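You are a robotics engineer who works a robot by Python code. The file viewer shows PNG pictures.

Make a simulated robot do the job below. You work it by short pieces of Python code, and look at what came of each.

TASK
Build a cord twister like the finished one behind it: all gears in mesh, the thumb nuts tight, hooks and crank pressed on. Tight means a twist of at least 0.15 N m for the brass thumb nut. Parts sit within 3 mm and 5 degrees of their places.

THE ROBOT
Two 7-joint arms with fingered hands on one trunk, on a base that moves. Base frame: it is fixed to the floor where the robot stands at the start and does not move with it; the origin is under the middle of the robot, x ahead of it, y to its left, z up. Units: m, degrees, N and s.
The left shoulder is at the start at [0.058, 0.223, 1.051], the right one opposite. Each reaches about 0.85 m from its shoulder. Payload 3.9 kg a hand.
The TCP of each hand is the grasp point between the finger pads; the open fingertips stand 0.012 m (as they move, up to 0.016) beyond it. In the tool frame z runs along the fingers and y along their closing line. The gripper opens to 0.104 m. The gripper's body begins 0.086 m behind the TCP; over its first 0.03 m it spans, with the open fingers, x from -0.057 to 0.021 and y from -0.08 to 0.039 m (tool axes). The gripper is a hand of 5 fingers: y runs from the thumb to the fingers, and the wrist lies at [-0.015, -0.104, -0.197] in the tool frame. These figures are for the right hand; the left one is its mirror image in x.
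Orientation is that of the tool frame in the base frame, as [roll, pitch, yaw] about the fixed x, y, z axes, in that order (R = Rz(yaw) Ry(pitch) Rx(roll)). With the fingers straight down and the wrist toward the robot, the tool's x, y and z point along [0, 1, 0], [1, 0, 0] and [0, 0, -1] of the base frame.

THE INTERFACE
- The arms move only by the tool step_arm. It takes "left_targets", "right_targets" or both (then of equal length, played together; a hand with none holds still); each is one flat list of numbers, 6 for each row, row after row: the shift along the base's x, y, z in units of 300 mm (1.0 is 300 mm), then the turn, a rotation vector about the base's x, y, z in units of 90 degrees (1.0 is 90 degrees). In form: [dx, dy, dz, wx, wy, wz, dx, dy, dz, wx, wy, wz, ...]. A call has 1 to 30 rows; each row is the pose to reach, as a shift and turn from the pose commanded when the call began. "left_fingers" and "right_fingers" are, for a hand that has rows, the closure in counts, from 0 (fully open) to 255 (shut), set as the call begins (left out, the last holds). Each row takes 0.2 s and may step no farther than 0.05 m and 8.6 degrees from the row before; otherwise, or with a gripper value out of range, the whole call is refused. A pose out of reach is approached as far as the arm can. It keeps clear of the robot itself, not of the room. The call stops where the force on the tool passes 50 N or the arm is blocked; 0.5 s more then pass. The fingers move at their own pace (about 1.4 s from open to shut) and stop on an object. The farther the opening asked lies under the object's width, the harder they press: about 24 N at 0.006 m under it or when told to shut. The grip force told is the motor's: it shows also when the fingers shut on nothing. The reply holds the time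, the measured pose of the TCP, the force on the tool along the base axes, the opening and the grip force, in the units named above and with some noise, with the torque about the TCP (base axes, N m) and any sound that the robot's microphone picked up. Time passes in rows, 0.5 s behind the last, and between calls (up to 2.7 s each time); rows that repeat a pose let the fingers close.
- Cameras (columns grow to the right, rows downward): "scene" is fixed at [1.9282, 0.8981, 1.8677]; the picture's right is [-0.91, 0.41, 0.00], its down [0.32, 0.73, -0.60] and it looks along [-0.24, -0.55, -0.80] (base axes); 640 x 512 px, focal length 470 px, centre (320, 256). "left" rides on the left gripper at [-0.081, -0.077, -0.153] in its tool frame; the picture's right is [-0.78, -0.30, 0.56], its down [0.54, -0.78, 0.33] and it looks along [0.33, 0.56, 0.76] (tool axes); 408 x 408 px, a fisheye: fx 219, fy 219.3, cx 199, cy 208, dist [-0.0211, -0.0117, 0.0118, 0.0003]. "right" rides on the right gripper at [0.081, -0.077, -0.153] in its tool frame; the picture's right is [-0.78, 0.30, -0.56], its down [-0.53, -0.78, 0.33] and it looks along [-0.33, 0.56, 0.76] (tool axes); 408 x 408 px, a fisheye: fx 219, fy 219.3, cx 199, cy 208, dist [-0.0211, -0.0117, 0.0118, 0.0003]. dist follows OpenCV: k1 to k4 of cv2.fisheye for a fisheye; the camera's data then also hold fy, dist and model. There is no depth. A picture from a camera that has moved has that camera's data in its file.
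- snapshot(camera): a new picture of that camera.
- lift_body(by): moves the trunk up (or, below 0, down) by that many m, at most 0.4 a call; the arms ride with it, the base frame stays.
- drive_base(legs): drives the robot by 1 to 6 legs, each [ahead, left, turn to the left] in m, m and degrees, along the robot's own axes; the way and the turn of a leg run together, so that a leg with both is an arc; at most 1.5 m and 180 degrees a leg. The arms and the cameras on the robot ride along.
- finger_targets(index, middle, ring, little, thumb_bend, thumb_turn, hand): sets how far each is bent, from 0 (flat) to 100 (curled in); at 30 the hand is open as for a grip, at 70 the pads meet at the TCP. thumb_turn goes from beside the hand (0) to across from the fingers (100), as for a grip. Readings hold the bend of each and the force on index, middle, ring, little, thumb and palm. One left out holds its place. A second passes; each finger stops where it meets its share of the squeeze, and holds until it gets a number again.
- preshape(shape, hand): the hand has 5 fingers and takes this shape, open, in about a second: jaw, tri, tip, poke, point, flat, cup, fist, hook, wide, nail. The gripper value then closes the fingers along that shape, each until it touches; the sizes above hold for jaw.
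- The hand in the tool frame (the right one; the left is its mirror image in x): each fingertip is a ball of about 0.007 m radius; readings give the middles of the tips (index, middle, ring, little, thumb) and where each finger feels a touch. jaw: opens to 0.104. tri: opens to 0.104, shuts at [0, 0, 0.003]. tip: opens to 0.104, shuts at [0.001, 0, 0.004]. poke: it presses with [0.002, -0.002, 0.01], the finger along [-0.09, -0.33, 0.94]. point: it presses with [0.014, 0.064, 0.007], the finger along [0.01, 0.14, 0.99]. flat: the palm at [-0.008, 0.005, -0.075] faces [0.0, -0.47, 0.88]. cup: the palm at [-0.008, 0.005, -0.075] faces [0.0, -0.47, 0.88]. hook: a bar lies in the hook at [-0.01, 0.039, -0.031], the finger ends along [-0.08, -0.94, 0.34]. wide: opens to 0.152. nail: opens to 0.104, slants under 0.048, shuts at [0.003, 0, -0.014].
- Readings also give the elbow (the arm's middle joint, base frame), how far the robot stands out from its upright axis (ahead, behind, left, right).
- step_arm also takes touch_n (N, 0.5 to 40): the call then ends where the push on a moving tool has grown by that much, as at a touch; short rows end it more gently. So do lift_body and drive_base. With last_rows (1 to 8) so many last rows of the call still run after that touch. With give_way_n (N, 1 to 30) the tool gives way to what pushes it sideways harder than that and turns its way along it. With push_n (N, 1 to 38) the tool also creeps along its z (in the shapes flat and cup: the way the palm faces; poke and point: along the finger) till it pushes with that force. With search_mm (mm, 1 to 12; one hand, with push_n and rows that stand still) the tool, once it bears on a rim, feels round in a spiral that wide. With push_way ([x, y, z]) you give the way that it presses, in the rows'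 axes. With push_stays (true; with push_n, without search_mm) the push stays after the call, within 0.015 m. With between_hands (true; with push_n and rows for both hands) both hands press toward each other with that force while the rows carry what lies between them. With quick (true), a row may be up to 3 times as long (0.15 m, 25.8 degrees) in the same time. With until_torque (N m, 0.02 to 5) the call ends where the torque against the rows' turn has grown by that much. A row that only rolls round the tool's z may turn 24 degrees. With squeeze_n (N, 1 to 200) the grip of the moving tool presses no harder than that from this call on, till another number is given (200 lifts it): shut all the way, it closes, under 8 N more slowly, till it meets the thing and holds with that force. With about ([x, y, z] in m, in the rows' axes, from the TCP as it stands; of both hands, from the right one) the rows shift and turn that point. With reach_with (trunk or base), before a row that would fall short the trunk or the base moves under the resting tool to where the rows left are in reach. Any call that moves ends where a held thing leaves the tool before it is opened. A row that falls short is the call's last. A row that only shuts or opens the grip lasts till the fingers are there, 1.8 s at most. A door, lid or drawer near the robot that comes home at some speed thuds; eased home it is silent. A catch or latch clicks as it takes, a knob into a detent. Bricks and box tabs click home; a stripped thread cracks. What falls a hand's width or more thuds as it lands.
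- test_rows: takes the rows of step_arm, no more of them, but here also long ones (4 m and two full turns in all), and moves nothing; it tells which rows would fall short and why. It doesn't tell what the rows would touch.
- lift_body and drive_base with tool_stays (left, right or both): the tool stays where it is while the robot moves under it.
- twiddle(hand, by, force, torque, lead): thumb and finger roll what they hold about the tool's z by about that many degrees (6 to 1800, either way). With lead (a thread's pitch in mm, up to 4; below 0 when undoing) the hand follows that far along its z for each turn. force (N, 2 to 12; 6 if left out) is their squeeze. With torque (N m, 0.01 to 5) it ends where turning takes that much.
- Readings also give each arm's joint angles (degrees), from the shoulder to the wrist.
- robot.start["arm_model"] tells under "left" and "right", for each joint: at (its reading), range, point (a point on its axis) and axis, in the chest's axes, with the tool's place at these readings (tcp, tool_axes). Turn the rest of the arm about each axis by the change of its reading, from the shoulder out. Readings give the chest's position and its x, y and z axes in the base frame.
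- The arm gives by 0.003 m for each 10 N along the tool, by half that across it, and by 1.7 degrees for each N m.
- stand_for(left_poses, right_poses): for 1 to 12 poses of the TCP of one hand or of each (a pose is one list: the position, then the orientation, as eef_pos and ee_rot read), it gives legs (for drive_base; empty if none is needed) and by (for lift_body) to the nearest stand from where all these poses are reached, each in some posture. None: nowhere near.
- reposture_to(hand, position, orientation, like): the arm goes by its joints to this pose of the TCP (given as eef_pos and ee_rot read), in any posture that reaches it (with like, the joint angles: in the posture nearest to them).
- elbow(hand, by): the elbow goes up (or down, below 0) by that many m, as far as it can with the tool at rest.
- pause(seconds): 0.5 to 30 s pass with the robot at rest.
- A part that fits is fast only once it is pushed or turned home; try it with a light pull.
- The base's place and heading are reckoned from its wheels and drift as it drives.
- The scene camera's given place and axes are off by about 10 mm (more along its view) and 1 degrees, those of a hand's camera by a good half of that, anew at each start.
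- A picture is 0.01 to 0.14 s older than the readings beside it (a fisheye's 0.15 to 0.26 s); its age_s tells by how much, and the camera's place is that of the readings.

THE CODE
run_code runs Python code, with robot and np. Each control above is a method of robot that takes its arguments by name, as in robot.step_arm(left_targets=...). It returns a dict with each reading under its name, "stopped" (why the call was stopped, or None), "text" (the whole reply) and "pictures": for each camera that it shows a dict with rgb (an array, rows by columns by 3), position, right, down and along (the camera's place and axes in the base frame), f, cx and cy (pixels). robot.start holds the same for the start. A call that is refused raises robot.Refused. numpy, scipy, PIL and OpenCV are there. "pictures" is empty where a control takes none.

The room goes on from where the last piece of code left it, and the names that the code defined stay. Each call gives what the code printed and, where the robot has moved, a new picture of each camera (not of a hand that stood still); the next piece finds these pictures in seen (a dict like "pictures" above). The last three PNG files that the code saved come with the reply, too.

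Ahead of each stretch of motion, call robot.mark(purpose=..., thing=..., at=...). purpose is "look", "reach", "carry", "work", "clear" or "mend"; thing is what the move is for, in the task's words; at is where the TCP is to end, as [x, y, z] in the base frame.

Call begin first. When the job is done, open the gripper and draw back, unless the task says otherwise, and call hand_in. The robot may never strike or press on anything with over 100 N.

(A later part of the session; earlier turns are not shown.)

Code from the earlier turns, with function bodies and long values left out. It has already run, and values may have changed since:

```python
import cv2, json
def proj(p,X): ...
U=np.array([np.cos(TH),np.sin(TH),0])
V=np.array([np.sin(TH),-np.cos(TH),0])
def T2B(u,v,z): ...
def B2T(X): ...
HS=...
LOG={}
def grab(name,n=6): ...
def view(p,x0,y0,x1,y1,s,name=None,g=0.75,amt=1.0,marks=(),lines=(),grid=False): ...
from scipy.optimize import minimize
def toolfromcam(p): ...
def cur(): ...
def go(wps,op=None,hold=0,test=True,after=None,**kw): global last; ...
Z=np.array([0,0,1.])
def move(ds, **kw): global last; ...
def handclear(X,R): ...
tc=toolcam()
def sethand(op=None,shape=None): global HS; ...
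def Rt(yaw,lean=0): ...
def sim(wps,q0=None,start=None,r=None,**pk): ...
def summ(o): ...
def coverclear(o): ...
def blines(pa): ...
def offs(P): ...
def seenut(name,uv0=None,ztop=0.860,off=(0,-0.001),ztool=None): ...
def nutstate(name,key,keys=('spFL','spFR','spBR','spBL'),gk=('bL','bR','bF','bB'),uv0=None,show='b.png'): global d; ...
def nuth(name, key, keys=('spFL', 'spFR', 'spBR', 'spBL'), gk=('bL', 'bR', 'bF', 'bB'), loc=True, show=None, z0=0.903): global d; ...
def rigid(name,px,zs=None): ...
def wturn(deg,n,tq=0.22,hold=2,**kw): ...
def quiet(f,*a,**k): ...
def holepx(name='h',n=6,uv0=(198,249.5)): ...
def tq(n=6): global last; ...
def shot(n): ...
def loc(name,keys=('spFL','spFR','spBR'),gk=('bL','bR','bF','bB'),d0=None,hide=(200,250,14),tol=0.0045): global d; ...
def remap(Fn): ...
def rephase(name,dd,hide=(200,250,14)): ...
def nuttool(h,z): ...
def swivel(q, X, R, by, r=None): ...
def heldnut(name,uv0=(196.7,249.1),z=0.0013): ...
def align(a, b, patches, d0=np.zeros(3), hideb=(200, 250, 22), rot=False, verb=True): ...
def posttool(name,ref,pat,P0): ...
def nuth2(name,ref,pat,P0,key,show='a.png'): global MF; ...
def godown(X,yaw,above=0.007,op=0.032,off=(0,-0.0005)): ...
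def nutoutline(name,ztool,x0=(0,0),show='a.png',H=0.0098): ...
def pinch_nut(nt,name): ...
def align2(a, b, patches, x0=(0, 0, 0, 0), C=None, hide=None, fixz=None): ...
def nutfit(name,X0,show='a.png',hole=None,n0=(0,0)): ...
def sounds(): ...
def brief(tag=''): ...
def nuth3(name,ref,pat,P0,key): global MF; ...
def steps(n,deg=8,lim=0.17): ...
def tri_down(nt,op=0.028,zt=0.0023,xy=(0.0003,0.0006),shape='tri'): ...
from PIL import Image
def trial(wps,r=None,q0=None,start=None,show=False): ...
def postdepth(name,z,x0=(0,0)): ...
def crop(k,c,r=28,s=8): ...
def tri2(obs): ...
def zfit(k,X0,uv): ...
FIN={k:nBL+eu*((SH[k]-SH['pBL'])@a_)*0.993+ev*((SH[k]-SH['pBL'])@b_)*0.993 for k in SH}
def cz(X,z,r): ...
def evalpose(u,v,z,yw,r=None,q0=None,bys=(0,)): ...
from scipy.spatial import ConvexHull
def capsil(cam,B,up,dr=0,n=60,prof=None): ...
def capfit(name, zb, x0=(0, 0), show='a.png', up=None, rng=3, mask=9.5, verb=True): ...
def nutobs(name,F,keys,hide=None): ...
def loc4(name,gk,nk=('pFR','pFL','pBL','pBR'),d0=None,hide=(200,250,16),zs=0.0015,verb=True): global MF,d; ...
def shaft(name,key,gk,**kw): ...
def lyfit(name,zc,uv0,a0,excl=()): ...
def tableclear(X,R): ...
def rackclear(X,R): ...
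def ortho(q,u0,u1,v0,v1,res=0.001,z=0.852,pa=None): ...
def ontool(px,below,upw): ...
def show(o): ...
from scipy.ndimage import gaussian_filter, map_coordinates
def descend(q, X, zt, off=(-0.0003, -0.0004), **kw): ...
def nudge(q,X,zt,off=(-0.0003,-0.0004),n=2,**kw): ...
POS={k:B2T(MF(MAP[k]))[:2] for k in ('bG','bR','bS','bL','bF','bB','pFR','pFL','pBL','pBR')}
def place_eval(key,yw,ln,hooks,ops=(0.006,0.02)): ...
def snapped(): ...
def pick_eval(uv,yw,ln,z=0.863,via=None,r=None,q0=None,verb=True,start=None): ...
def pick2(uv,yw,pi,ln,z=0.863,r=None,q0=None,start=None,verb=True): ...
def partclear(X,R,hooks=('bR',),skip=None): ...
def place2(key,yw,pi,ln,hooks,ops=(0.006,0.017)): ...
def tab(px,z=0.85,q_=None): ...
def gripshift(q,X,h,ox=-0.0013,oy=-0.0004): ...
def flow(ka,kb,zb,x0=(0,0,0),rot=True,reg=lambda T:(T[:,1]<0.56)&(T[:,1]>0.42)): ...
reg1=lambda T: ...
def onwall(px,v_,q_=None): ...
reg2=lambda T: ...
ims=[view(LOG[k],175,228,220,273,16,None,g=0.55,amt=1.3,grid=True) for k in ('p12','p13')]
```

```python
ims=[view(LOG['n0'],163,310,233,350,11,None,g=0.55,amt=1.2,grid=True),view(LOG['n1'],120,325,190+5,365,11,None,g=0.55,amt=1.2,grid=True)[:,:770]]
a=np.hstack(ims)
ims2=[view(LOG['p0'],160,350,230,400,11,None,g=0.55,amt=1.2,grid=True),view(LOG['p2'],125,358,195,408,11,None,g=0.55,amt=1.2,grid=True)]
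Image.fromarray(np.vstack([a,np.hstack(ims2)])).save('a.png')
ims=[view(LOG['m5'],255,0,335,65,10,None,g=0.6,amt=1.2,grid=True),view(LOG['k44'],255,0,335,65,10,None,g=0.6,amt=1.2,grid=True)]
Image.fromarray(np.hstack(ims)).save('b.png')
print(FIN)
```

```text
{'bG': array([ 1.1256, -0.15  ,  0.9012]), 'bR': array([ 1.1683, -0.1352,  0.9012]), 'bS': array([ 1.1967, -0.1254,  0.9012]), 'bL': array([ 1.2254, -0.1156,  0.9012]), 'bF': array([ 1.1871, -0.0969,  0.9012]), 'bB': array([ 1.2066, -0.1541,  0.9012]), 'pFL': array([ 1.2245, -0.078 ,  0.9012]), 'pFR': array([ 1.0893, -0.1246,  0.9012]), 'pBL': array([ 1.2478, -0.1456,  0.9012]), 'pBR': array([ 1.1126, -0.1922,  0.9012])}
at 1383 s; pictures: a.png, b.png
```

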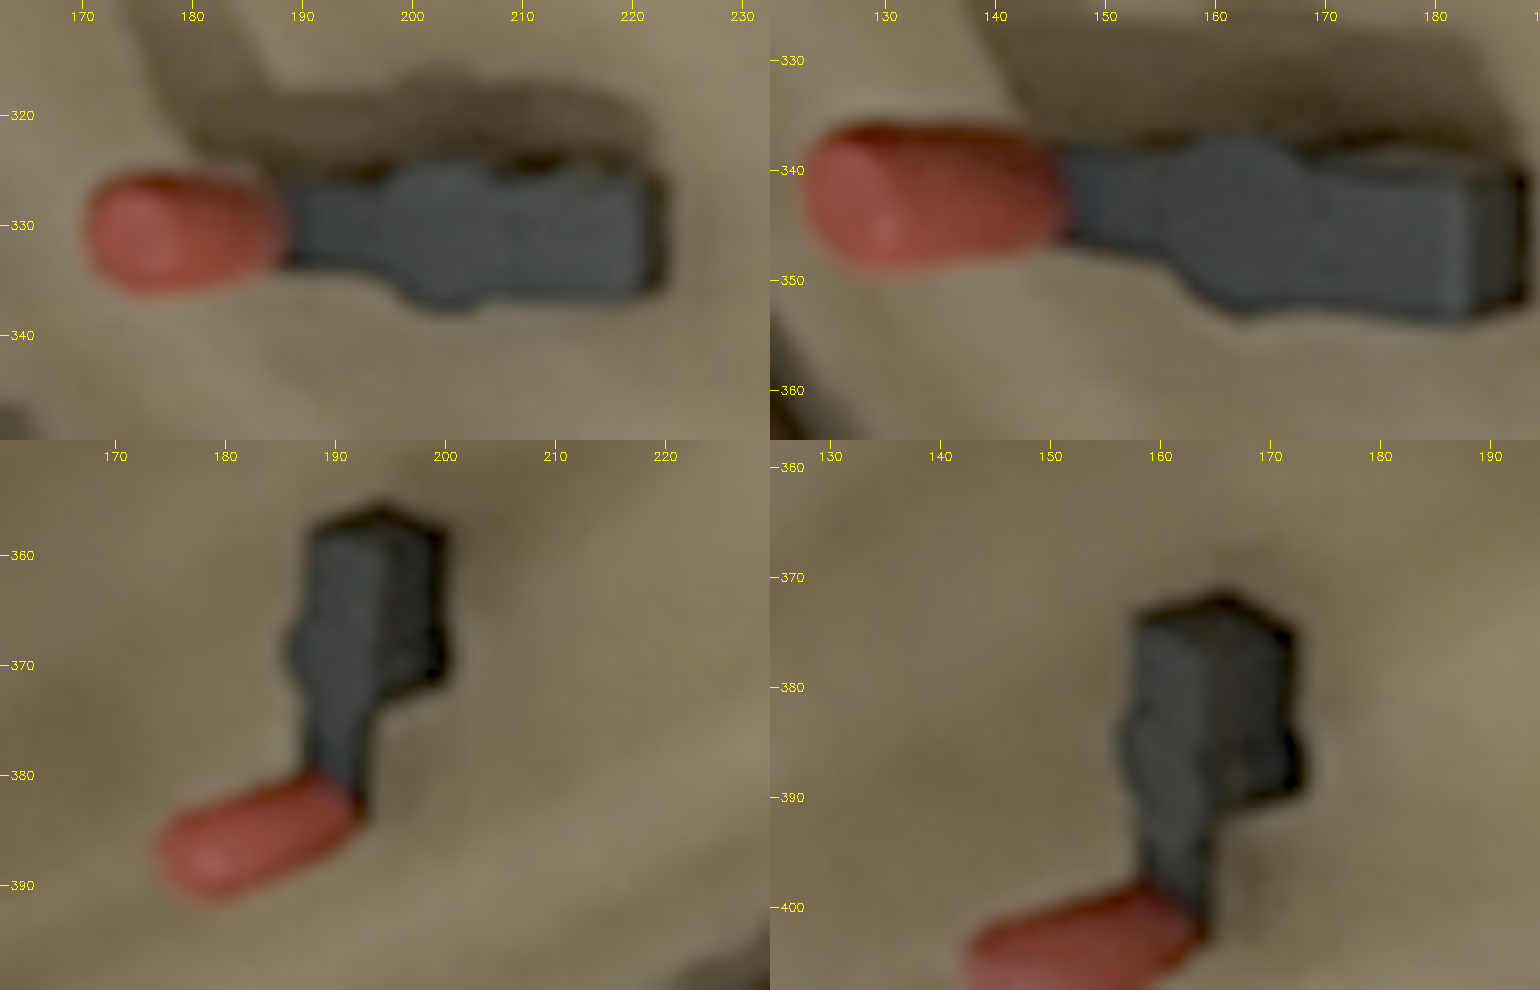

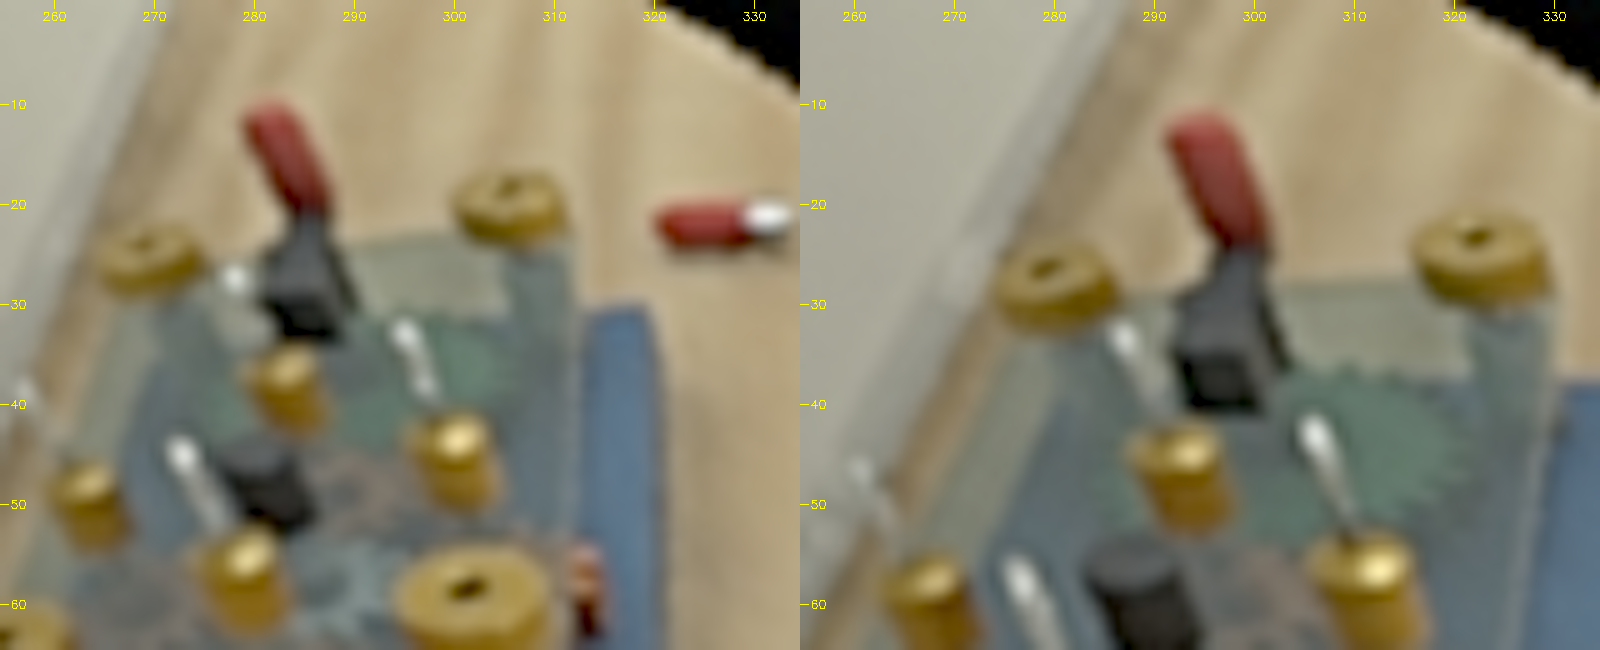

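```python
def crankparts(C,ex,ez,g):
    ey=np.cross(ez,ex); a=np.linspace(0,2*np.pi,36,endpoint=False); D=np.cos(a)[:,None]*ex+np.sin(a)[:,None]*ey
    box=lambda x0,x1,w,z0,z1:np.array([C+ex*x+ey*y+ez*z for x in (x0,x1) for y in (-w/2,w/2) for z in (z0,z1)])
    return [np.r_[C+D*g['r'],C+D*g['r']+ez*g['h']],box(-g['L'],0,g['w'],g['z0'],g['h']),box(0,g['A']+0.003,g['wa'],g['h']-g['ta'],g['h']),
            np.r_[C+ex*g['A']+D*g['rh']*0.85+ez*g['h'],C+ex*g['A']+D*g['rh']+ez*(g['H']-0.004),C+ex*g['A']+D*g['rh']*0.75+ez*g['H']]]
def crankmask(parts,box,s=6):
    x0,y0,x1,y1=box; m=np.zeros(((y1-y0)*s,(x1-x0)*s),np.uint8)
    for i,P in enumerate(parts):
        uv=(proj(tc,P)-[x0,y0]+.5)*s-.5; h=cv2.convexHull(np.round(uv*16).astype(np.int32)); cv2.fillConvexPoly(m,h,255,cv2.LINE_AA,4)
    return gaussian_filter(cv2.resize(m,None,fx=1/s,fy=1/s,interpolation=cv2.INTER_AREA)/255.,0.8)
def crankobs(k,box):
    x0,y0,x1,y1=box; im=LOG[k]['rgbf'][y0:y1,x0:x1]; S=im.sum(2)+10; grey=(im[...,0]-im[...,2])/S; red=(im[...,0]-im[...,1])/S
    bg=np.median(grey); return np.clip(np.maximum((bg-grey)/(bg+0.005),(red-np.median(red))/0.17),0,1)
BOX={'n0':(163,315,230,345),'n1':(118,328,195,362),'p0':(168,350,208,397),'p2':(138,366,178,404)}
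G0=dict(r=0.0078,h=0.014,L=0.021,w=0.013,z0=0.002,A=0.022,wa=0.009,ta=0.004,rh=0.0055,H=0.036); GK=list(G0)
OBS={k:crankobs(k,b) for k,b in BOX.items()}
def cmodel(x,k,i):
    g={n:G0[n]+x[3+j]*1e-3 for j,n in enumerate(GK)}; q_=LOG[k]; C=T2B(1.514+x[0]*1e-3,0.449+x[1]*1e-3,0.85); az=np.radians(-40+x[2]); ex=U*np.cos(az)+V*np.sin(az)
    t_=(q_['tcp']+toolfromcam(q_)[0])/2+x[13+3*i:16+3*i]*1e-3; R_=q_['R']; return crankparts(R_.T@(C-t_),R_.T@ex,R_.T@Z,g),g
def cres(x): return np.r_[np.concatenate([(crankmask(cmodel(x,k,i)[0],BOX[k])-OBS[k]).ravel() for i,k in enumerate(BOX)])/0.5,x[13:]/1.2,x[3:13]/4]
x=np.zeros(25)
print(tab((203,331),0.864,LOG['n0']),tab((162,345.5),0.864,LOG['n1']),tab((190.5,369),0.864,LOG['p0']))
def lm(f,x,steps,n=12):
    for it in range(n):
        r=f(x); J=np.array([(f(x+e*steps)-f(x-e*steps))/(2*steps[i]) for i,e in enumerate(np.eye(len(x)))]).T; x=x-np.linalg.solve(J.T@J+0.05*np.eye(len(x)),J.T@r)
    return x
st=np.full(25,0.4); st[2]=1; x=lm(cres,x,st,14); print(x.round(1)); CG=cmodel(x,'n0',0)[1]; print({k:round(v*1e3,1) for k,v in CG.items()},'hub',1.514+x[0]*1e-3,0.449+x[1]*1e-3,'az',-40+x[2]); xc=x.copy()
def outl(parts): 
    o=[]
    for P in parts: uv=proj(tc,P); h=uv[ConvexHull(uv).vertices]; o.append(np.r_[h,h[:1]])
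    return o
ims=[view(LOG[k],*bx,11,None,g=0.55,amt=1.2,grid=True,lines=outl(cmodel(x,k,i)[0])) for i,(k,bx) in enumerate(zip(BOX,[(160,308,235,358),(118,320,193,370),(155,350,230,400),(125,358,200,408)]))]
Image.fromarray(np.vstack([np.hstack(ims[:2]),np.hstack(ims[2:])])).save('a.png')
```

```text
[1.517  0.4501 0.864 ] [1.5163 0.4487 0.864 ] [1.5103 0.4499 0.864 ]
[ 5.6 -1.  -0.  -0.8 -7.2 -4.4 -1.7 -2.6 -0.4 -1.2 -3.5  1.7 -5.9  1.2 -0.3 -1.2  1.6 -1.4 -0.6 -1.5  1.1 -0.7 -2.2  0.1 -2.6]
{'r': np.float64(7.0), 'h': np.float64(6.8), 'L': np.float64(16.6), 'w': np.float64(11.3), 'z0': np.float64(-0.6), 'A': np.float64(21.6), 'wa': np.float64(7.8), 'ta': np.float64(0.5), 'rh': np.float64(7.2), 'H': np.float64(30.1)} hub 1.5196254857830636 0.4480056401922432 az -40.03070267757356
at 1383 s; pictures: a.png
```

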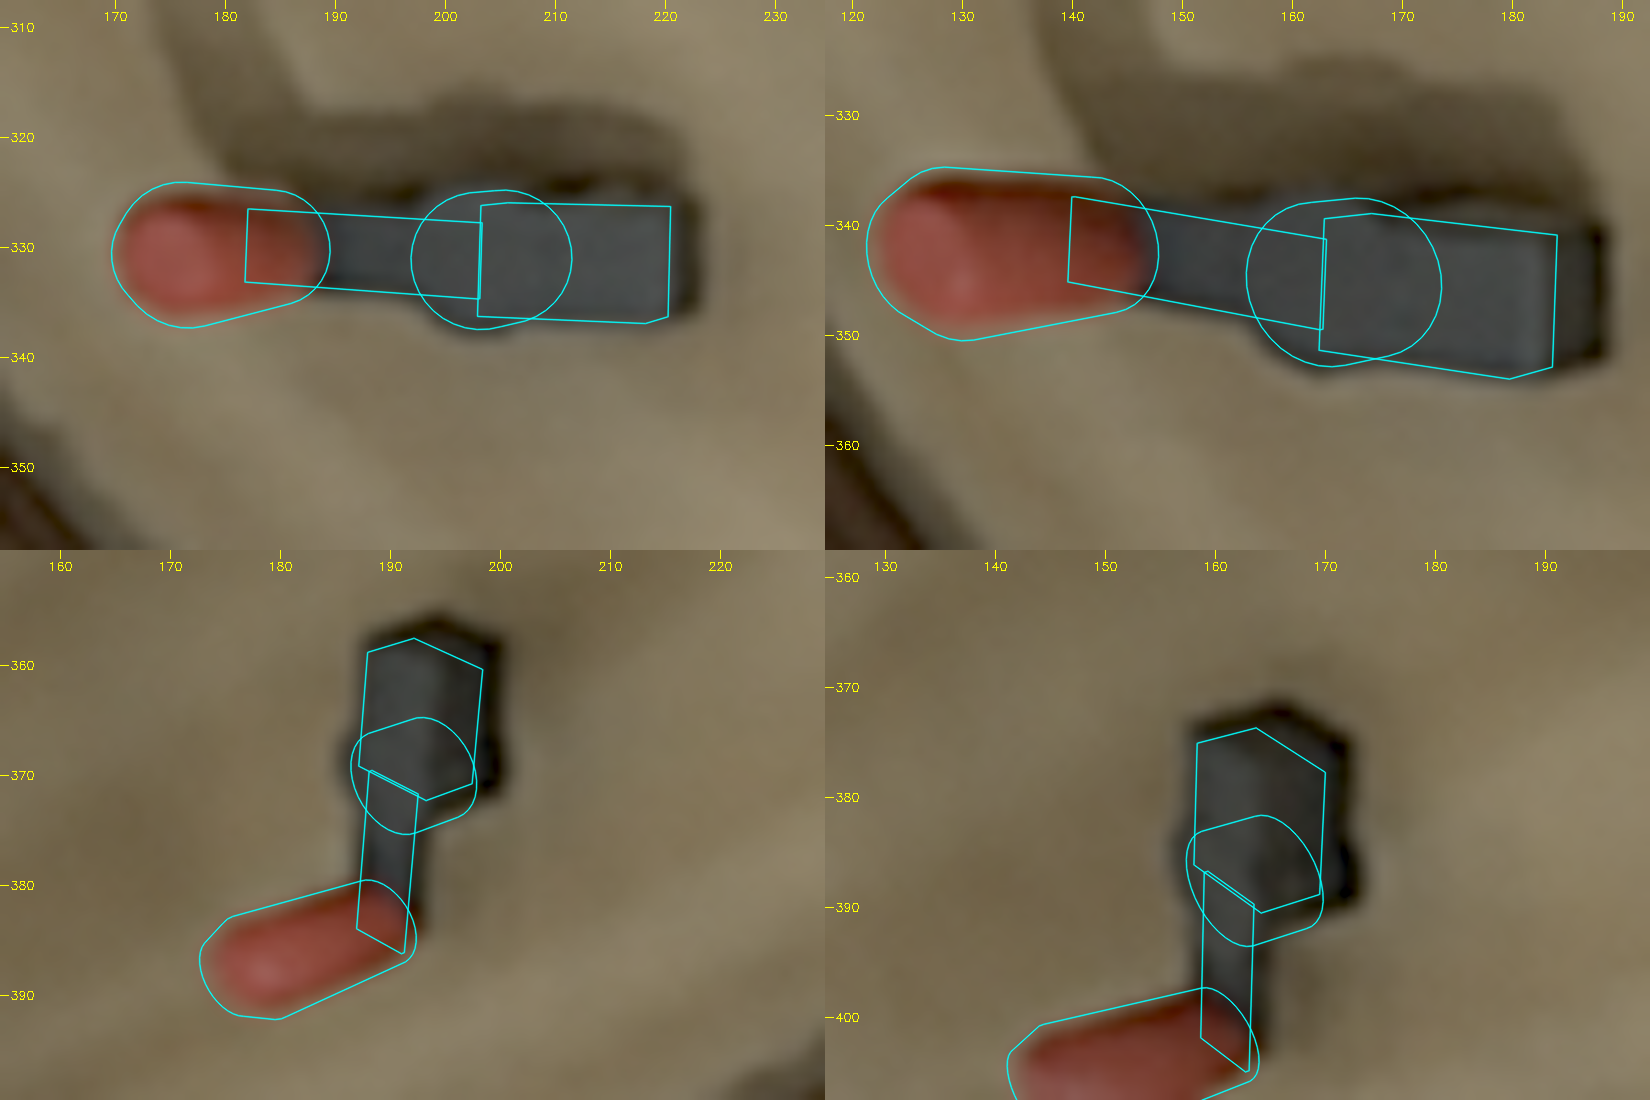

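```python
def crankobs(k,box):
    x0,y0,x1,y1=box; im=LOG[k]['rgbf'][y0:y1,x0:x1]; S=im.sum(2)+10; grey=(im[...,0]-im[...,2])/S; red=(im[...,0]-im[...,1])/S; L=im.mean(2)
    bg=np.median(grey); Lb=np.percentile(L,70)
    if k[0]=='p': dark=np.clip((Lb*0.85-L)/(Lb*0.85-Lb*0.33),0,1)*(red<0.1)
    else: dark=np.clip((Lb*0.40-L)/(Lb*0.2),0,1)*(red<0.1)
    return np.clip(np.maximum.reduce([(bg-grey)/(bg+0.005),(red-np.median(red))/0.25,dark]),0,1)
OBS={k:crankobs(k,b) for k,b in BOX.items()}
x=np.zeros(25); x[0]=3; x=lm(cres,x,st,14); print(x.round(1)); CG=cmodel(x,'n0',0)[1]; print({k:round(float(v)*1e3,1) for k,v in CG.items()},'hub',1.514+x[0]*1e-3,0.449+x[1]*1e-3,'az',-40+x[2]); xc=x.copy()
ims=[view(LOG[k],*bx,11,None,g=0.55,amt=1.2,grid=True,lines=outl(cmodel(x,k,i)[0])) for i,(k,bx) in enumerate(zip(BOX,[(160,308,235,358),(118,320,193,370),(155,350,230,400),(125,358,200,408)]))]
Image.fromarray(np.vstack([np.hstack(ims[:2]),np.hstack(ims[2:])])).save('a.png')
```

```text
[ 3.5 -0.3 -1.3  0.1 -1.9 -3.3 -1.  -3.  -0.5 -0.7  0.3  1.  -2.  -1.2 -1.2  1.  -0.  -0.4  0.8  1.8  1.3  0.5  0.3  0.4 -0.4]
{'r': 7.9, 'h': 12.1, 'L': 17.7, 'w': 12.0, 'z0': -1.0, 'A': 21.5, 'wa': 8.3, 'ta': 4.3, 'rh': 6.5, 'H': 34.0} hub 1.5175120900035488 0.44869328498156386 az -41.28329518186134
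at 1383 s; pictures: a.png
```

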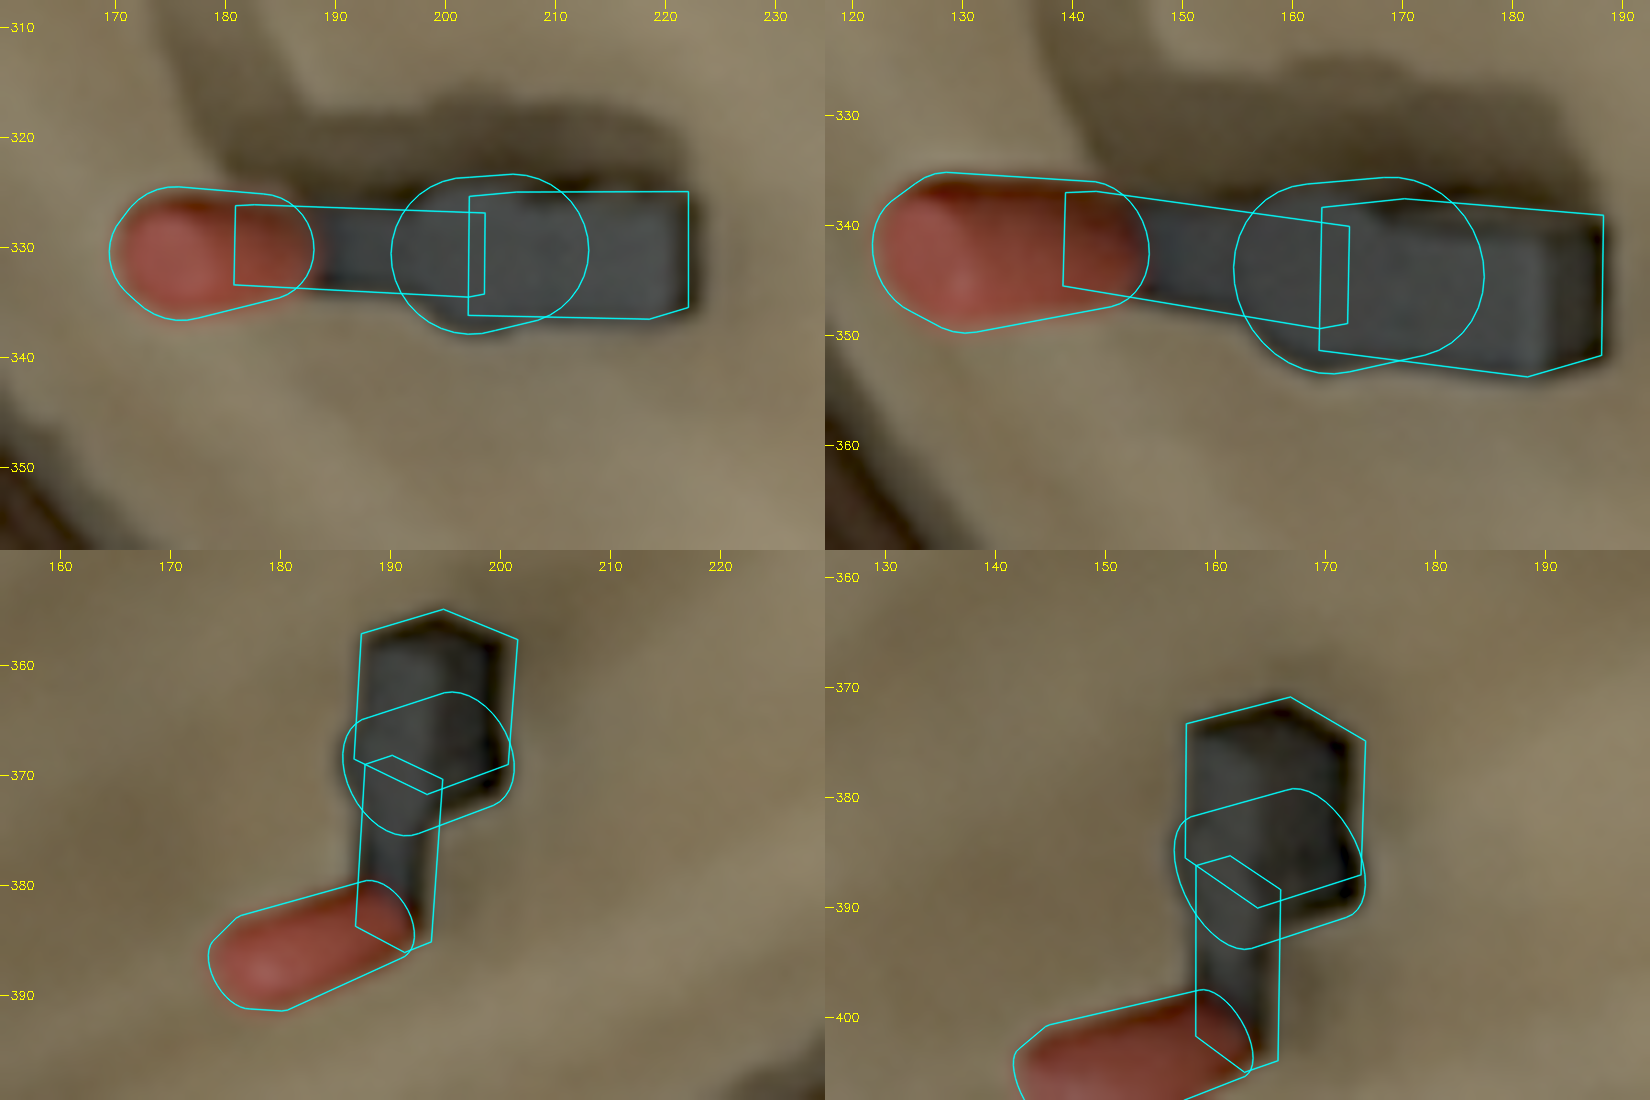

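```python
CG.update(r=0.0075,h=0.012,L=0.0177,w=0.0115,z0=0.0,A=0.022,wa=0.008,ta=0.004,rh=0.006,H=0.034)
t,R=cur(); CK=T2B(1.5175,0.4487,0.863); sethand(0.026)
def handleclear(R_,ex,XBt):
    H=HS.copy(); H[:,0]*=-1; upw=R_.T@Z; a=XBt+R_.T@ex*0.022; P=H[:,:3]-a; h=P@upw; dr=np.maximum(np.linalg.norm(P-h[:,None]*upw,axis=1)-0.006,0); return (np.hypot(dr,np.maximum(h-0.034,0))-H[:,3]).min()
exw=U*np.cos(np.radians(-41.3))+V*np.sin(np.radians(-41.3))
for yw,ln in [(41,0),(41,5),(41,10),(41,15),(41,-5),(30,0),(50,0),(50,10)]:
    R_=Rt(yw,ln); W=[(t+Z*0.055-V*0.005,R),(T2B(1.1,0.46,0.99),Rt(-35,ln)),(CK+Z*0.11+V*0.015-U*0.06,Rt(yw-5,ln)),(CK+Z*0.06,R_),(CK,R_)]
    o=sim(W); upw=R_.T@Z; print(yw,ln,len(o),summ(o),'| end',summ(o[-2:]),'rack %.0f'%(rackclear(CK,R_)*1e3),'handle %.1f'%(handleclear(R_,exw,np.array([-0.0008,0,0.0036])-0.0095*upw)*1e3))
print('place')
for yw,ln in [(0,0),(-15,0),(-25,0),(-35,0),(-45,0),(-60,0),(-35,10),(-45,10),(-60,10),(-15,-5),(-35,-5)]:
    X=T2B(*POS['bG'],0.906); R_=Rt(yw,ln); W=[(t+Z*0.055,R),(T2B(1.0,0.46,0.98),Rt(-45,ln)),(X+Z*0.045,R_),(X,R_)]; o=sim(W); print(yw,ln,summ(o[-4:]),partclear(X,R_,('bR','bL','bF','bB'),'bG'))
```

```text
41 0 22 sign 34 wall 8 self 297 err 0.000 lim 33 endq [  60   96 -114   69   57  -23   90] | end sign 292 wall 64 self 360 err 0.000 lim 33 endq [  60   96 -114   69   57  -23   90] rack 18 handle 2.0
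41 5 22 sign 26 wall 8 self 297 err 0.000 lim 36 endq [  58   94 -111   69   57  -29   87] | end sign 289 wall 63 self 360 err 0.000 lim 36 endq [  58   94 -111   69   57  -29   87] rack 21 handle 3.4
41 10 22 sign 17 wall 8 self 297 err 0.000 lim 34 endq [  57   93 -108   68   57  -35   84] | end sign 285 wall 58 self 361 err 0.000 lim 39 endq [  57   93 -108   68   57  -35   84] rack 24 handle 5.1
41 15 22 sign 9 wall 8 self 297 err 0.000 lim 33 endq [  56   91 -105   67   57  -41   82] | end sign 280 wall 54 self 361 err 0.000 lim 42 endq [  56   91 -105   67   57  -41   82] rack 27 handle 7.0
41 -5 23 sign 41 wall 8 self 297 err 0.000 lim 29 endq [  62   97 -118   69   57  -17   94] | end sign 294 wall 66 self 359 err 0.000 lim 29 endq [  62   97 -118   69   57  -17   94] rack 14 handle 1.1
30 0 22 sign 34 wall 8 self 297 err 0.000 lim 30 endq [  61   97 -117   67   63  -14   76] | end sign 294 wall 61 self 359 err 0.000 lim 30 endq [  61   97 -117   67   63  -14   76] rack 14 handle 4.9
50 0 24 sign 34 wall 8 self 297 err 0.000 lim 36 endq [  59   94 -111   69   58  -31   97] | end sign 289 wall 68 self 360 err 0.000 lim 36 endq [  59   94 -111   69   58  -31   97] rack 19 handle 0.5
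50 10 23 sign 17 wall 8 self 297 err 0.000 lim 34 endq [  56   91 -105   66   60  -42   88] | end sign 280 wall 52 self 361 err 0.000 lim 42 endq [  56   91 -105   66   60  -42   88] rack 27 handle 4.0
place
0 0 sign -11 wall 37 self 252 err 0.000 lim 38 endq [ 67  31 -83  72  35 -74  86] bR 9.3 pFR 10.3
-15 0 sign -6 wall 40 self 262 err 0.000 lim 48 endq [ 67  35 -83  75  38 -64  73] pBR 7.1 bR 13.5
-25 0 sign -2 wall 38 self 267 err 0.000 lim 55 endq [ 67  38 -84  75  41 -57  62] pBR 5.3 bR 15.6
-35 0 sign 2 wall 33 self 272 err 0.000 lim 57 endq [ 67  39 -84  75  47 -50  50] pBR 4.8 bR 16.7
-45 0 sign 8 wall 29 self 275 err 0.000 lim 59 endq [ 68  40 -84  73  55 -44  35] pBR 5.3 bR 18.9
-60 0 sign 14 wall 25 self 276 err 0.000 lim 62 endq [ 68  41 -84  68  74 -39   6] pBR 8.3 bR 11.4
-35 10 sign -4 wall 42 self 263 err 0.000 lim 52 endq [ 67  36 -84  75  38 -59  51] pBR 4.3 bR 22.9
-45 10 sign -0 wall 40 self 269 err 0.000 lim 56 endq [ 68  38 -85  76  43 -52  40] pBR 5.1 bR 20.1
-60 10 sign 6 wall 38 self 275 err 0.000 lim 57 endq [ 68  40 -86  74  55 -42  19] pBR 8.3 bR 13.9
-15 -5 sign -5 wall 39 self 267 err 0.000 lim 53 endq [ 66  38 -83  76  39 -59  75] pBR 7.6 bR 9.9
-35 -5 sign 6 wall 29 self 275 err 0.000 lim 58 endq [ 67  41 -84  74  52 -45  49] pBR 5.0 bR 13.7
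at 1383 s; pictures: none, as the robot has not moved
```

```python
def hc2(R_,ex,XBt):
    H=HS.copy(); H[:,0]*=-1; upw=R_.T@Z; a=XBt+R_.T@ex*0.022; P=H[:,:3]-a; h=P@upw; dr=np.maximum(np.linalg.norm(P-h[:,None]*upw,axis=1)-0.006,0); c=np.hypot(dr,np.maximum(h-0.034,0))-H[:,3]; i=np.argsort(c)[:3]; return [(round(c[j]*1e3,1),np.round(H[j]*1e3).astype(int).tolist()) for j in i]
for op in (0.028,0.012):
  sethand(op)
  for yw,ln in [(41,0),(41,8),(33,8),(28,8),(33,5),(28,12)]:
    R_=Rt(yw,ln); upw=R_.T@Z; print(op,yw,ln,hc2(R_,exw,np.array([-0.0008,0,0.0036])-0.0095*upw))
sethand(0.022)
for yw,ln in [(-60,5),(-70,5),(-80,5),(-65,8),(-72,8),(-80,8),(-90,8),(-75,12)]:
    X=T2B(*POS['bG'],0.906); R_=Rt(yw,ln); W=[(t+Z*0.055,R),(T2B(1.0,0.47,0.98),Rt(-55,ln)),(X+Z*0.045,R_),(X,R_)]; o=sim(W); print(yw,ln,summ(o[-4:]),partclear(X,R_,('bR','bL','bF','bB'),'bG'),np.round(o[-1][1],2),'hand-sign %.0f'%(handclear(X,R_)[0]*1e3))
```

```text
0.028 41 0 [(np.float64(2.0), [26, 12, -30, 10]), (np.float64(6.0), [9, 16, -27, 10]), (np.float64(6.8), [9, -5, -35, 9])]
0.028 41 8 [(np.float64(4.4), [26, 12, -30, 10]), (np.float64(9.0), [9, 16, -27, 10]), (np.float64(10.5), [9, -5, -35, 9])]
0.028 33 8 [(np.float64(6.0), [26, 12, -30, 10]), (np.float64(10.0), [9, -5, -35, 9]), (np.float64(11.0), [9, 16, -27, 10])]
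0.028 28 8 [(np.float64(7.2), [26, 12, -30, 10]), (np.float64(9.7), [9, -5, -35, 9]), (np.float64(12.1), [9, 16, -27, 10])]
0.028 33 5 [(np.float64(5.1), [26, 12, -30, 10]), (np.float64(8.6), [9, -5, -35, 9]), (np.float64(9.9), [9, 16, -27, 10])]
0.028 28 12 [(np.float64(8.4), [26, 12, -30, 10]), (np.float64(11.6), [9, -5, -35, 9]), (np.float64(12.3), [0, -22, 3, 8])]
0.012 41 0 [(np.float64(2.0), [26, 12, -30, 10]), (np.float64(6.0), [9, 16, -27, 10]), (np.float64(6.8), [9, -5, -35, 9])]
0.012 41 8 [(np.float64(4.4), [26, 12, -30, 10]), (np.float64(9.0), [9, 16, -27, 10]), (np.float64(10.5), [9, -5, -35, 9])]
0.012 33 8 [(np.float64(6.0), [26, 12, -30, 10]), (np.float64(9.2), [0, -14, 3, 8]), (np.float64(10.0), [9, -5, -35, 9])]
0.012 28 8 [(np.float64(7.2), [26, 12, -30, 10]), (np.float64(8.0), [0, -14, 3, 8]), (np.float64(9.7), [9, -5, -35, 9])]
0.012 33 5 [(np.float64(5.1), [26, 12, -30, 10]), (np.float64(8.6), [9, -5, -35, 9]), (np.float64(9.1), [0, -14, 3, 8])]
0.012 28 12 [(np.float64(8.1), [0, -14, 3, 8]), (np.float64(8.4), [26, 12, -30, 10]), (np.float64(11.6), [9, -5, -35, 9])]
-60 5 sign 11 wall 31 self 276 err 0.000 lim 60 endq [ 68  41 -85  71  64 -40  13] pBR 9.4 bR 13.4 [1.17 0.29 1.18] hand-sign 38
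-70 5 sign 14 wall 31 self 275 err 0.000 lim 63 endq [ 68  40 -84  68  77 -39  -8] bR 9.2 pBR 12.1 [1.16 0.29 1.18] hand-sign 44
-80 5 sign 14 wall 31 self 272 err 0.000 lim 61 endq [ 68  39 -82  63  90 -41 -29] bR 5.8 pBR 14.6 [1.16 0.29 1.18] hand-sign 54
-65 8 sign 11 wall 35 self 276 err 0.000 lim 60 endq [ 68  41 -85  72  65 -40   7] pBR 10.9 bR 11.9 [1.17 0.29 1.18] hand-sign 37
-72 8 sign 14 wall 35 self 276 err 0.000 lim 61 endq [ 68  41 -85  69  74 -38  -7] bR 9.0 pBR 12.4 [1.17 0.29 1.18] hand-sign 42
-80 8 sign 14 wall 36 self 275 err 0.000 lim 63 endq [ 68  40 -83  66  85 -39 -25] bR 6.2 pBR 14.4 [1.16 0.29 1.18] hand-sign 50
-90 8 sign 12 wall 36 self 271 err 0.000 lim 59 endq [ 67  39 -80  61  96 -43 -45] bR 3.8 pBR 17.2 [1.16 0.28 1.17] hand-sign 62
-75 12 sign 12 wall 41 self 277 err 0.000 lim 59 endq [ 69  41 -86  72  70 -37  -8] bR 8.6 pBR 12.9 [1.17 0.29 1.18] hand-sign 40
at 1383 s; pictures: none, as the robot has not moved
```

```python
robot.mark(purpose='clear',thing='hook',at=[float(x) for x in t+Z*0.055])
move([[0,0,0]],op=0.018); brief(); sethand(0.018)
q=grab('p14',8); pt=shaft('p14','bB',()); upw=q['R'].T@Z; Xe=pt-[0.0009,0,0]-upw*0.0079; print('expected',np.round(Xe*1e3,1)); X=capfit('p14',-Xe@upw,x0=Xe[:2]*1e3,rng=1,show='b.png')
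t,R=cur(); RC=Rt(34,7)
W=[(t+Z*0.056-V*0.003,R),(T2B(1.1,0.47,0.99),Rt(-40,5)),(CK+Z*0.115+V*0.015-U*0.06,Rt(28,7)),(CK+Z*0.062,RC)]
o=sim(W); print(len(o),summ(o))
robot.mark(purpose='reach',thing='crank',at=[float(x) for x in CK])
go(W,hold=1); brief()
q=grab('c0',8); view(q,185,215,275,295,11,'a.png',g=0.6,amt=1.2,grid=True)
```

```text
t 1384.1 stopped None | tcp [0.8868 0.5078 0.9096] yaw -82.6 tilt 11.00 elbow [1.215 0.282 1.188] q [65.9, 48.7, -80.4, 66.8, 93.2, -38.9, -40.8] clear sign 48 wall 4 chest z 1.2755
   F(u,v,z) [ 0.5 -0.1  0.4] M [0.01, -0.01, 0.03] open 0.0155 grip 0.1 ff [0.0, 0.0, 0.1, 0.0, 0.1, 0.1] bend [62.0, 96.0, 98.0, 98.0, 64.0, 100.0]
    ["left joints allow a turn about the tool's z of: [50.0, -10.0]", 'left_mean force: [-0.09, -0.1, -0.59]']
   cam tcp [0.888  0.5056 0.908 ] dz read 0.2
 t 1384.1 None tcp [0.8868 0.5078 0.9096] yaw -82.6 M [0.01, -0.01, 0.03] Ftool [-0.  -0.5 -0.4] [-0.1  0.1  0.6] ff [0.0, 0.0, 0.1] idx [ 0.3 15.6  4. ] mid [  7.8  -4.1 -50.7] th [  1.  -16.4   2.8] 
map shift [-6.87  5.3   0.02] rot -1.06 {'pFR': [-0.04, -0.07], 'pFL': [0.03, 0.04], 'pBL': [0.01, -0.1], 'pBR': [0.01, 0.15]}
bB top in tool [-0.7  0.9  6.5] px [200.2 248.6]
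expected [-3.1  0.9 14.3]
p14 cap bottom in tool [-3.6  0.7 14.2] score 0.167 n 53
20 sign 34 wall 8 self 297 err 0.000 lim 39 endq [  62  103 -103   76   60  -35   69]
t 1389.4 stopped None | tcp [1.5158 0.4509 0.9247] yaw 33.9 tilt 7.20 elbow [1.441 0.12  1.301] q [61.3, 102.9, -101.5, 76.4, 59.4, -35.6, 70.1] clear sign 306 wall 59 chest z 1.2762
   F(u,v,z) [-0.2 -0.2  0.3] M [-0.02, 0.01, 0.0] open 0.0153 grip 0.1 ff [0.0, 0.1, 0.0, 0.1, 0.1, 0.1] bend [62.0, 93.0, 95.0, 96.0, 64.0, 100.0]
    ["left joints allow a turn about the tool's z of: [10.0, -90.0]"]
   cam tcp [1.5165 0.4511 0.9239] yaw 33.9 z axis [-0.0684  0.1034 -0.9923]
 t 1389.4 None tcp [1.5158 0.4509 0.9247] yaw 33.9 M [-0.02, 0.01, 0.0] Ftool [-0.1 -0.3 -0.3]  ff [0.0, 0.1, 0.1] idx [ 0.3 15.6  4. ] mid [  7.9  -4.3 -48.3] th [  1.  -16.4   2.8]
at 1389 s; pictures: scene, left, b.png, a.png
```

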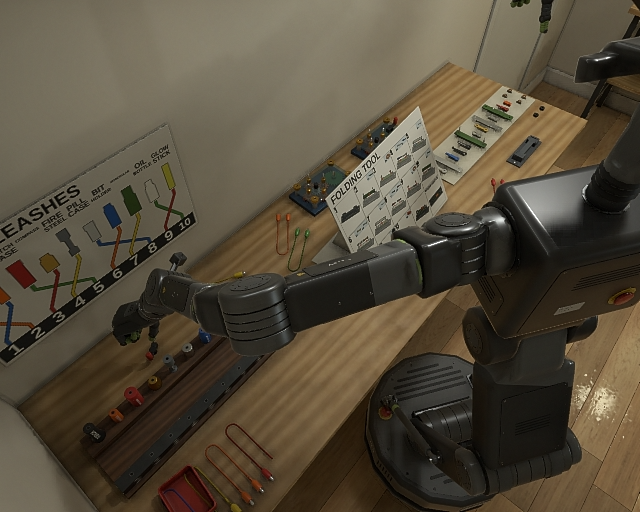

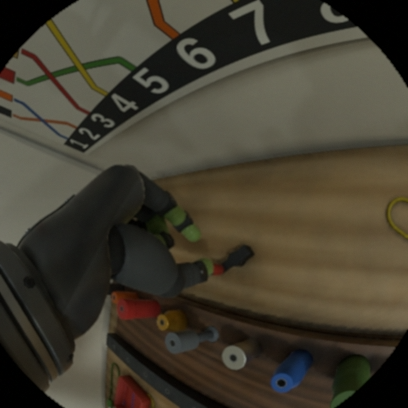

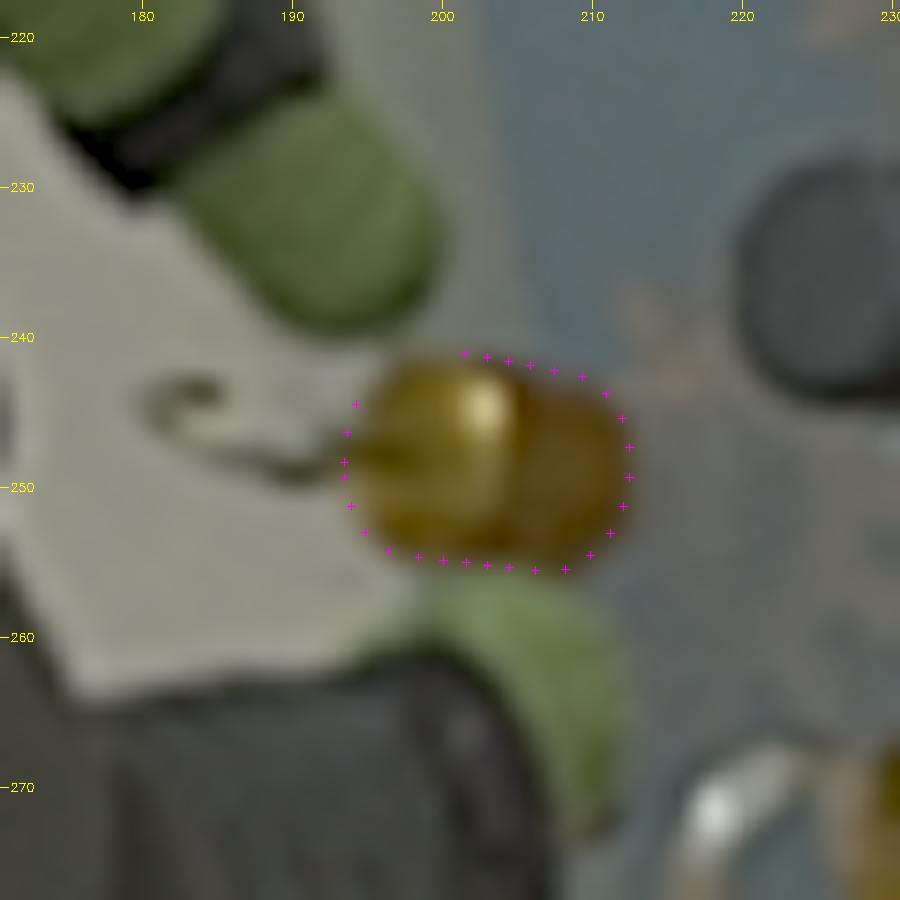

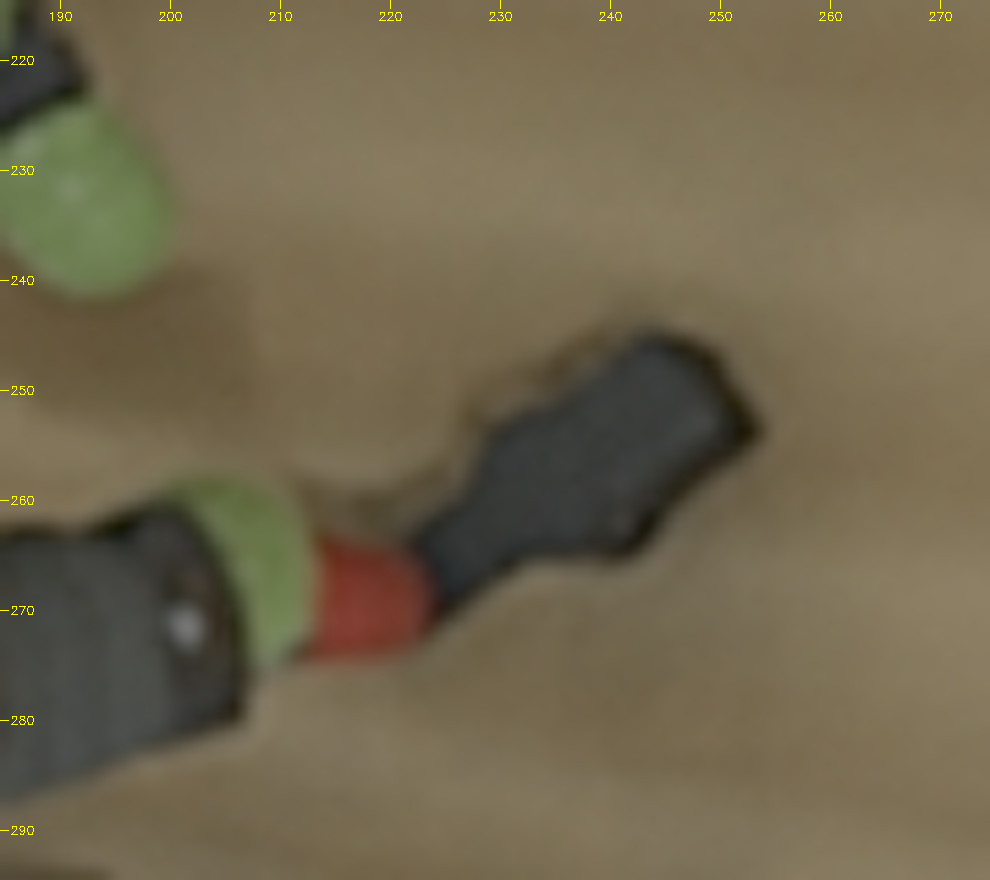

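```python
def crankcont(B,ex,up,box,s=8):
    parts=crankparts(B,ex,up,CG); x0,y0,x1,y1=box; m=np.zeros(((y1-y0)*s,(x1-x0)*s),np.uint8); mh=m.copy()
    for i,P in enumerate(parts):
        uv=(proj(tc,P)-[x0,y0]+.5)*s-.5; h=cv2.convexHull(np.round(uv*16).astype(np.int32)); cv2.fillConvexPoly(m if i<3 else mh,h,255,cv2.LINE_8,4)
    c=max(cv2.findContours(m,cv2.RETR_EXTERNAL,cv2.CHAIN_APPROX_NONE)[0],key=len)[:,0].astype(float); tg=np.roll(c,-5,0)-np.roll(c,5,0); n=np.c_[-tg[:,1],tg[:,0]]; n/=np.linalg.norm(n,axis=1)[:,None]
    if ((c-c.mean(0))*n).sum()<0: n=-n
    ok=cv2.dilate(mh,np.ones((2*s+1,2*s+1),np.uint8))[c[:,1].astype(int),c[:,0].astype(int)]==0
    return ((c+.5)/s-.5+[x0,y0])[ok][::4],n[ok][::4]
def crankfit(name,zb,x0,rng=2,show='a.png',fixrot=False,up=None):
    q_=LOG[name]; upw=q_['R'].T@Z if up is None else up; img=q_['rgbf']; Lg=np.log(gaussian_filter(img.mean(2),0.5)+10); gr=gaussian_filter((img[...,1]-img[...,2]-0.3*np.abs(img[...,0]-img[...,1])*0+2*(img[...,1]-img[...,0]))/(img.sum(2)+10),0.7)
    e1=np.array([1.,0,0])-upw*upw[0]; e1/=np.linalg.norm(e1); e2=np.array([0,1.,0])-upw*upw[1]; e2-=e1*(e2@e1); e2/=np.linalg.norm(e2)
    B=lambda x:np.array([x[0]*1e-3,x[1]*1e-3,(-zb-upw[0]*x[0]*1e-3-upw[1]*x[1]*1e-3)/upw[2]]); EX=lambda x:e1*np.cos(np.radians(x[2]))+e2*np.sin(np.radians(x[2]))
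    c0=np.round(proj(tc,B(x0)+upw*0.008)).astype(int); box=(c0[0]-45,c0[1]-40,c0[0]+45,c0[1]+40); ci,ct=[proj(tc,q_['tips'][i]) for i in (0,4)]
    def okm(c): return (np.linalg.norm(c-ci,axis=1)>9.5)&(np.linalg.norm(c-ct,axis=1)>11)&~((c[:,0]<ct[0])&(c[:,1]>ct[1]-10))
    def sc(x):
        c,n=crankcont(B(x),EX(x),upw,box); m=okm(c); c=c[m]; n=n[m]; return np.mean(map_coordinates(Lg,(c+n*0.9).T[::-1],order=1)-map_coordinates(Lg,(c-n*0.9).T[::-1],order=1))
    G=[np.array(x0,float)+[i,j,0] for i in np.arange(-rng,rng+.1,1) for j in np.arange(-rng,rng+.1,1)]; xb=max(G,key=sc)
    s=minimize(lambda x:-sc(x)+(0.02*(x[2]-x0[2])**2 if fixrot else 0),xb,method='Nelder-Mead',options=dict(xatol=0.03,fatol=1e-4,initial_simplex=xb+np.array([[0,0,0],[.6,0,0],[0,.6,0],[0,0,2]])))
    X=B(s.x); print(name,'crank hub bottom in tool',np.round(X*1e3,1),'heading %.1f score %.3f'%(s.x[2],-s.fun))
    if show:
        c,n=crankcont(X,EX(s.x),upw,box); view(q_,c0[0]-35,c0[1]-30,c0[0]+35,c0[1]+30,14,show,g=0.55,amt=1.2,grid=True,marks=list(c[okm(c)][::2]),lines=outl(crankparts(X,EX(s.x),upw,CG)[3:]))
    return X,s.x[2]
upw=q['R'].T@Z; zb=(q['tcp'][2]+toolfromcam(q)[0][2])/2-0.85; x0=(q['R'].T@(T2B(1.5175,0.4487,0.85)-q['tcp']))[:2]*1e3; print(x0,zb)
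X,hd=crankfit('c0',zb,[*x0,-7],rng=4); print(np.round(B2T(q['tcp']+q['R']@X),4))
```

```text
[-6.7928 -0.9935] 0.07428977647246049
c0 crank hub bottom in tool [-7.7 -2.2 73.9] heading -6.2 score 0.394
[1.516  0.4482 0.8504]
at 1389 s; pictures: a.png
```

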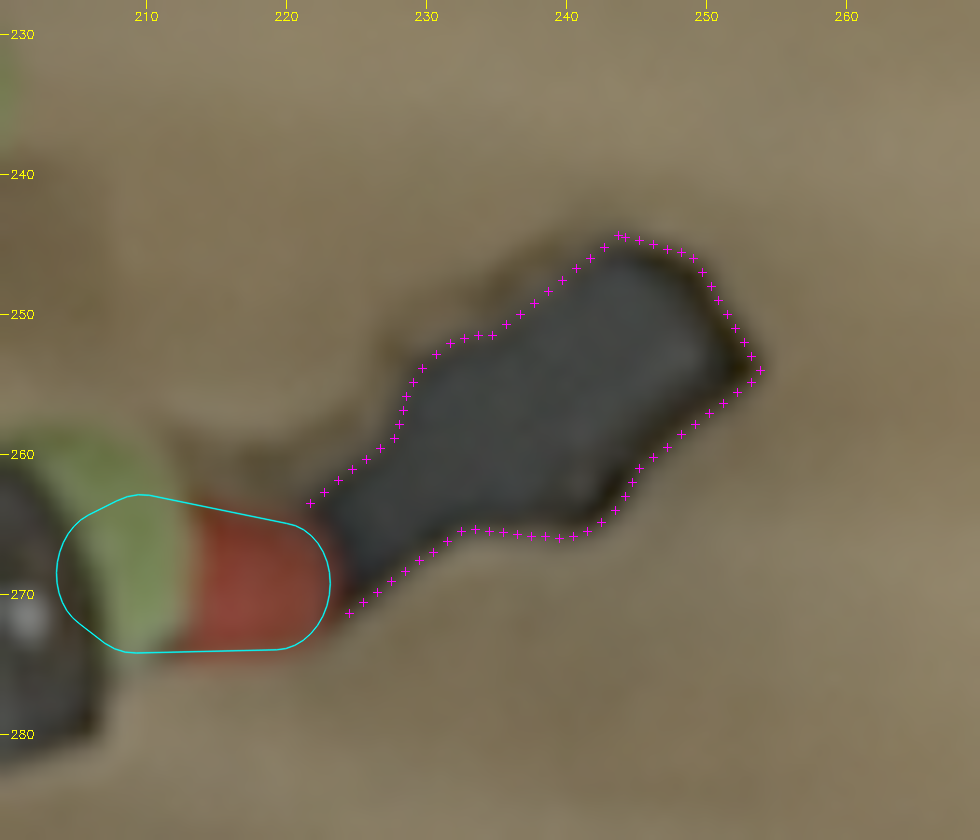

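```python
dl=gripshift(q,X,0.0108,ox=-0.0012,oy=0.0); lat=dl*[1,1,0]; print(np.round(dl*1e3,1))
move([lat*a+Z*dl[2]*b for a,b in ((0.5,0.12),(1,0.36),(1,0.6),(1,0.8),(1,0.94),(1,1),(1,1))],op=0.028); brief(); sethand(0.028)
q=grab('c1',8); upw=q['R'].T@Z; zb=(q['tcp'][2]+toolfromcam(q)[0][2])/2-0.85; X,hd=crankfit('c1',zb,[-2.5,0,hd],rng=3); e=q['R'].T@gripshift(q,X,0.0095,ox=-0.0012); print(zb,np.round((e-upw*(e@upw))*1e3,1),e@upw)
```

```text
[ -0.3   3.2 -59.8]
t 1390.8 stopped None | tcp [1.5163 0.4478 0.867 ] yaw 33.9 tilt 7.20 elbow [1.421 0.152 1.277] q [57.5, 95.8, -109.6, 70.4, 54.7, -27.0, 82.3] clear sign 293 wall 62 chest z 1.2762
   F(u,v,z) [-0.8  0.1  0.5] M [0.01, 0.0, -0.03] open 0.0235 grip 0.0 ff [0.0, 0.0, 0.0, 0.0, 0.1, 0.0] bend [58.0, 93.0, 95.0, 96.0, 61.0, 100.0]
    ["left joints allow a turn about the tool's z of: [10.0, -80.0]"]
   cam tcp [1.5177 0.4469 0.8666] dz read -57.7
 t 1390.8 None tcp [1.5163 0.4478 0.867 ] yaw 33.9 M [0.01, 0.0, -0.03] Ftool [-0.7 -0.3 -0.6]  ff [0.0, 0.0, 0.1] idx [ 0.1 21.1  3.9] mid [  8.1  -3.3 -46.7] th [ -0.1 -22.3   3.3] 
c1 crank hub bottom in tool [-2.8  1.9 16.6] heading -4.1 score 0.330
0.01681045371186174 [0.1 2.4 0. ] -0.0035877537203564706
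at 1391 s; pictures: scene, left, a.png
```

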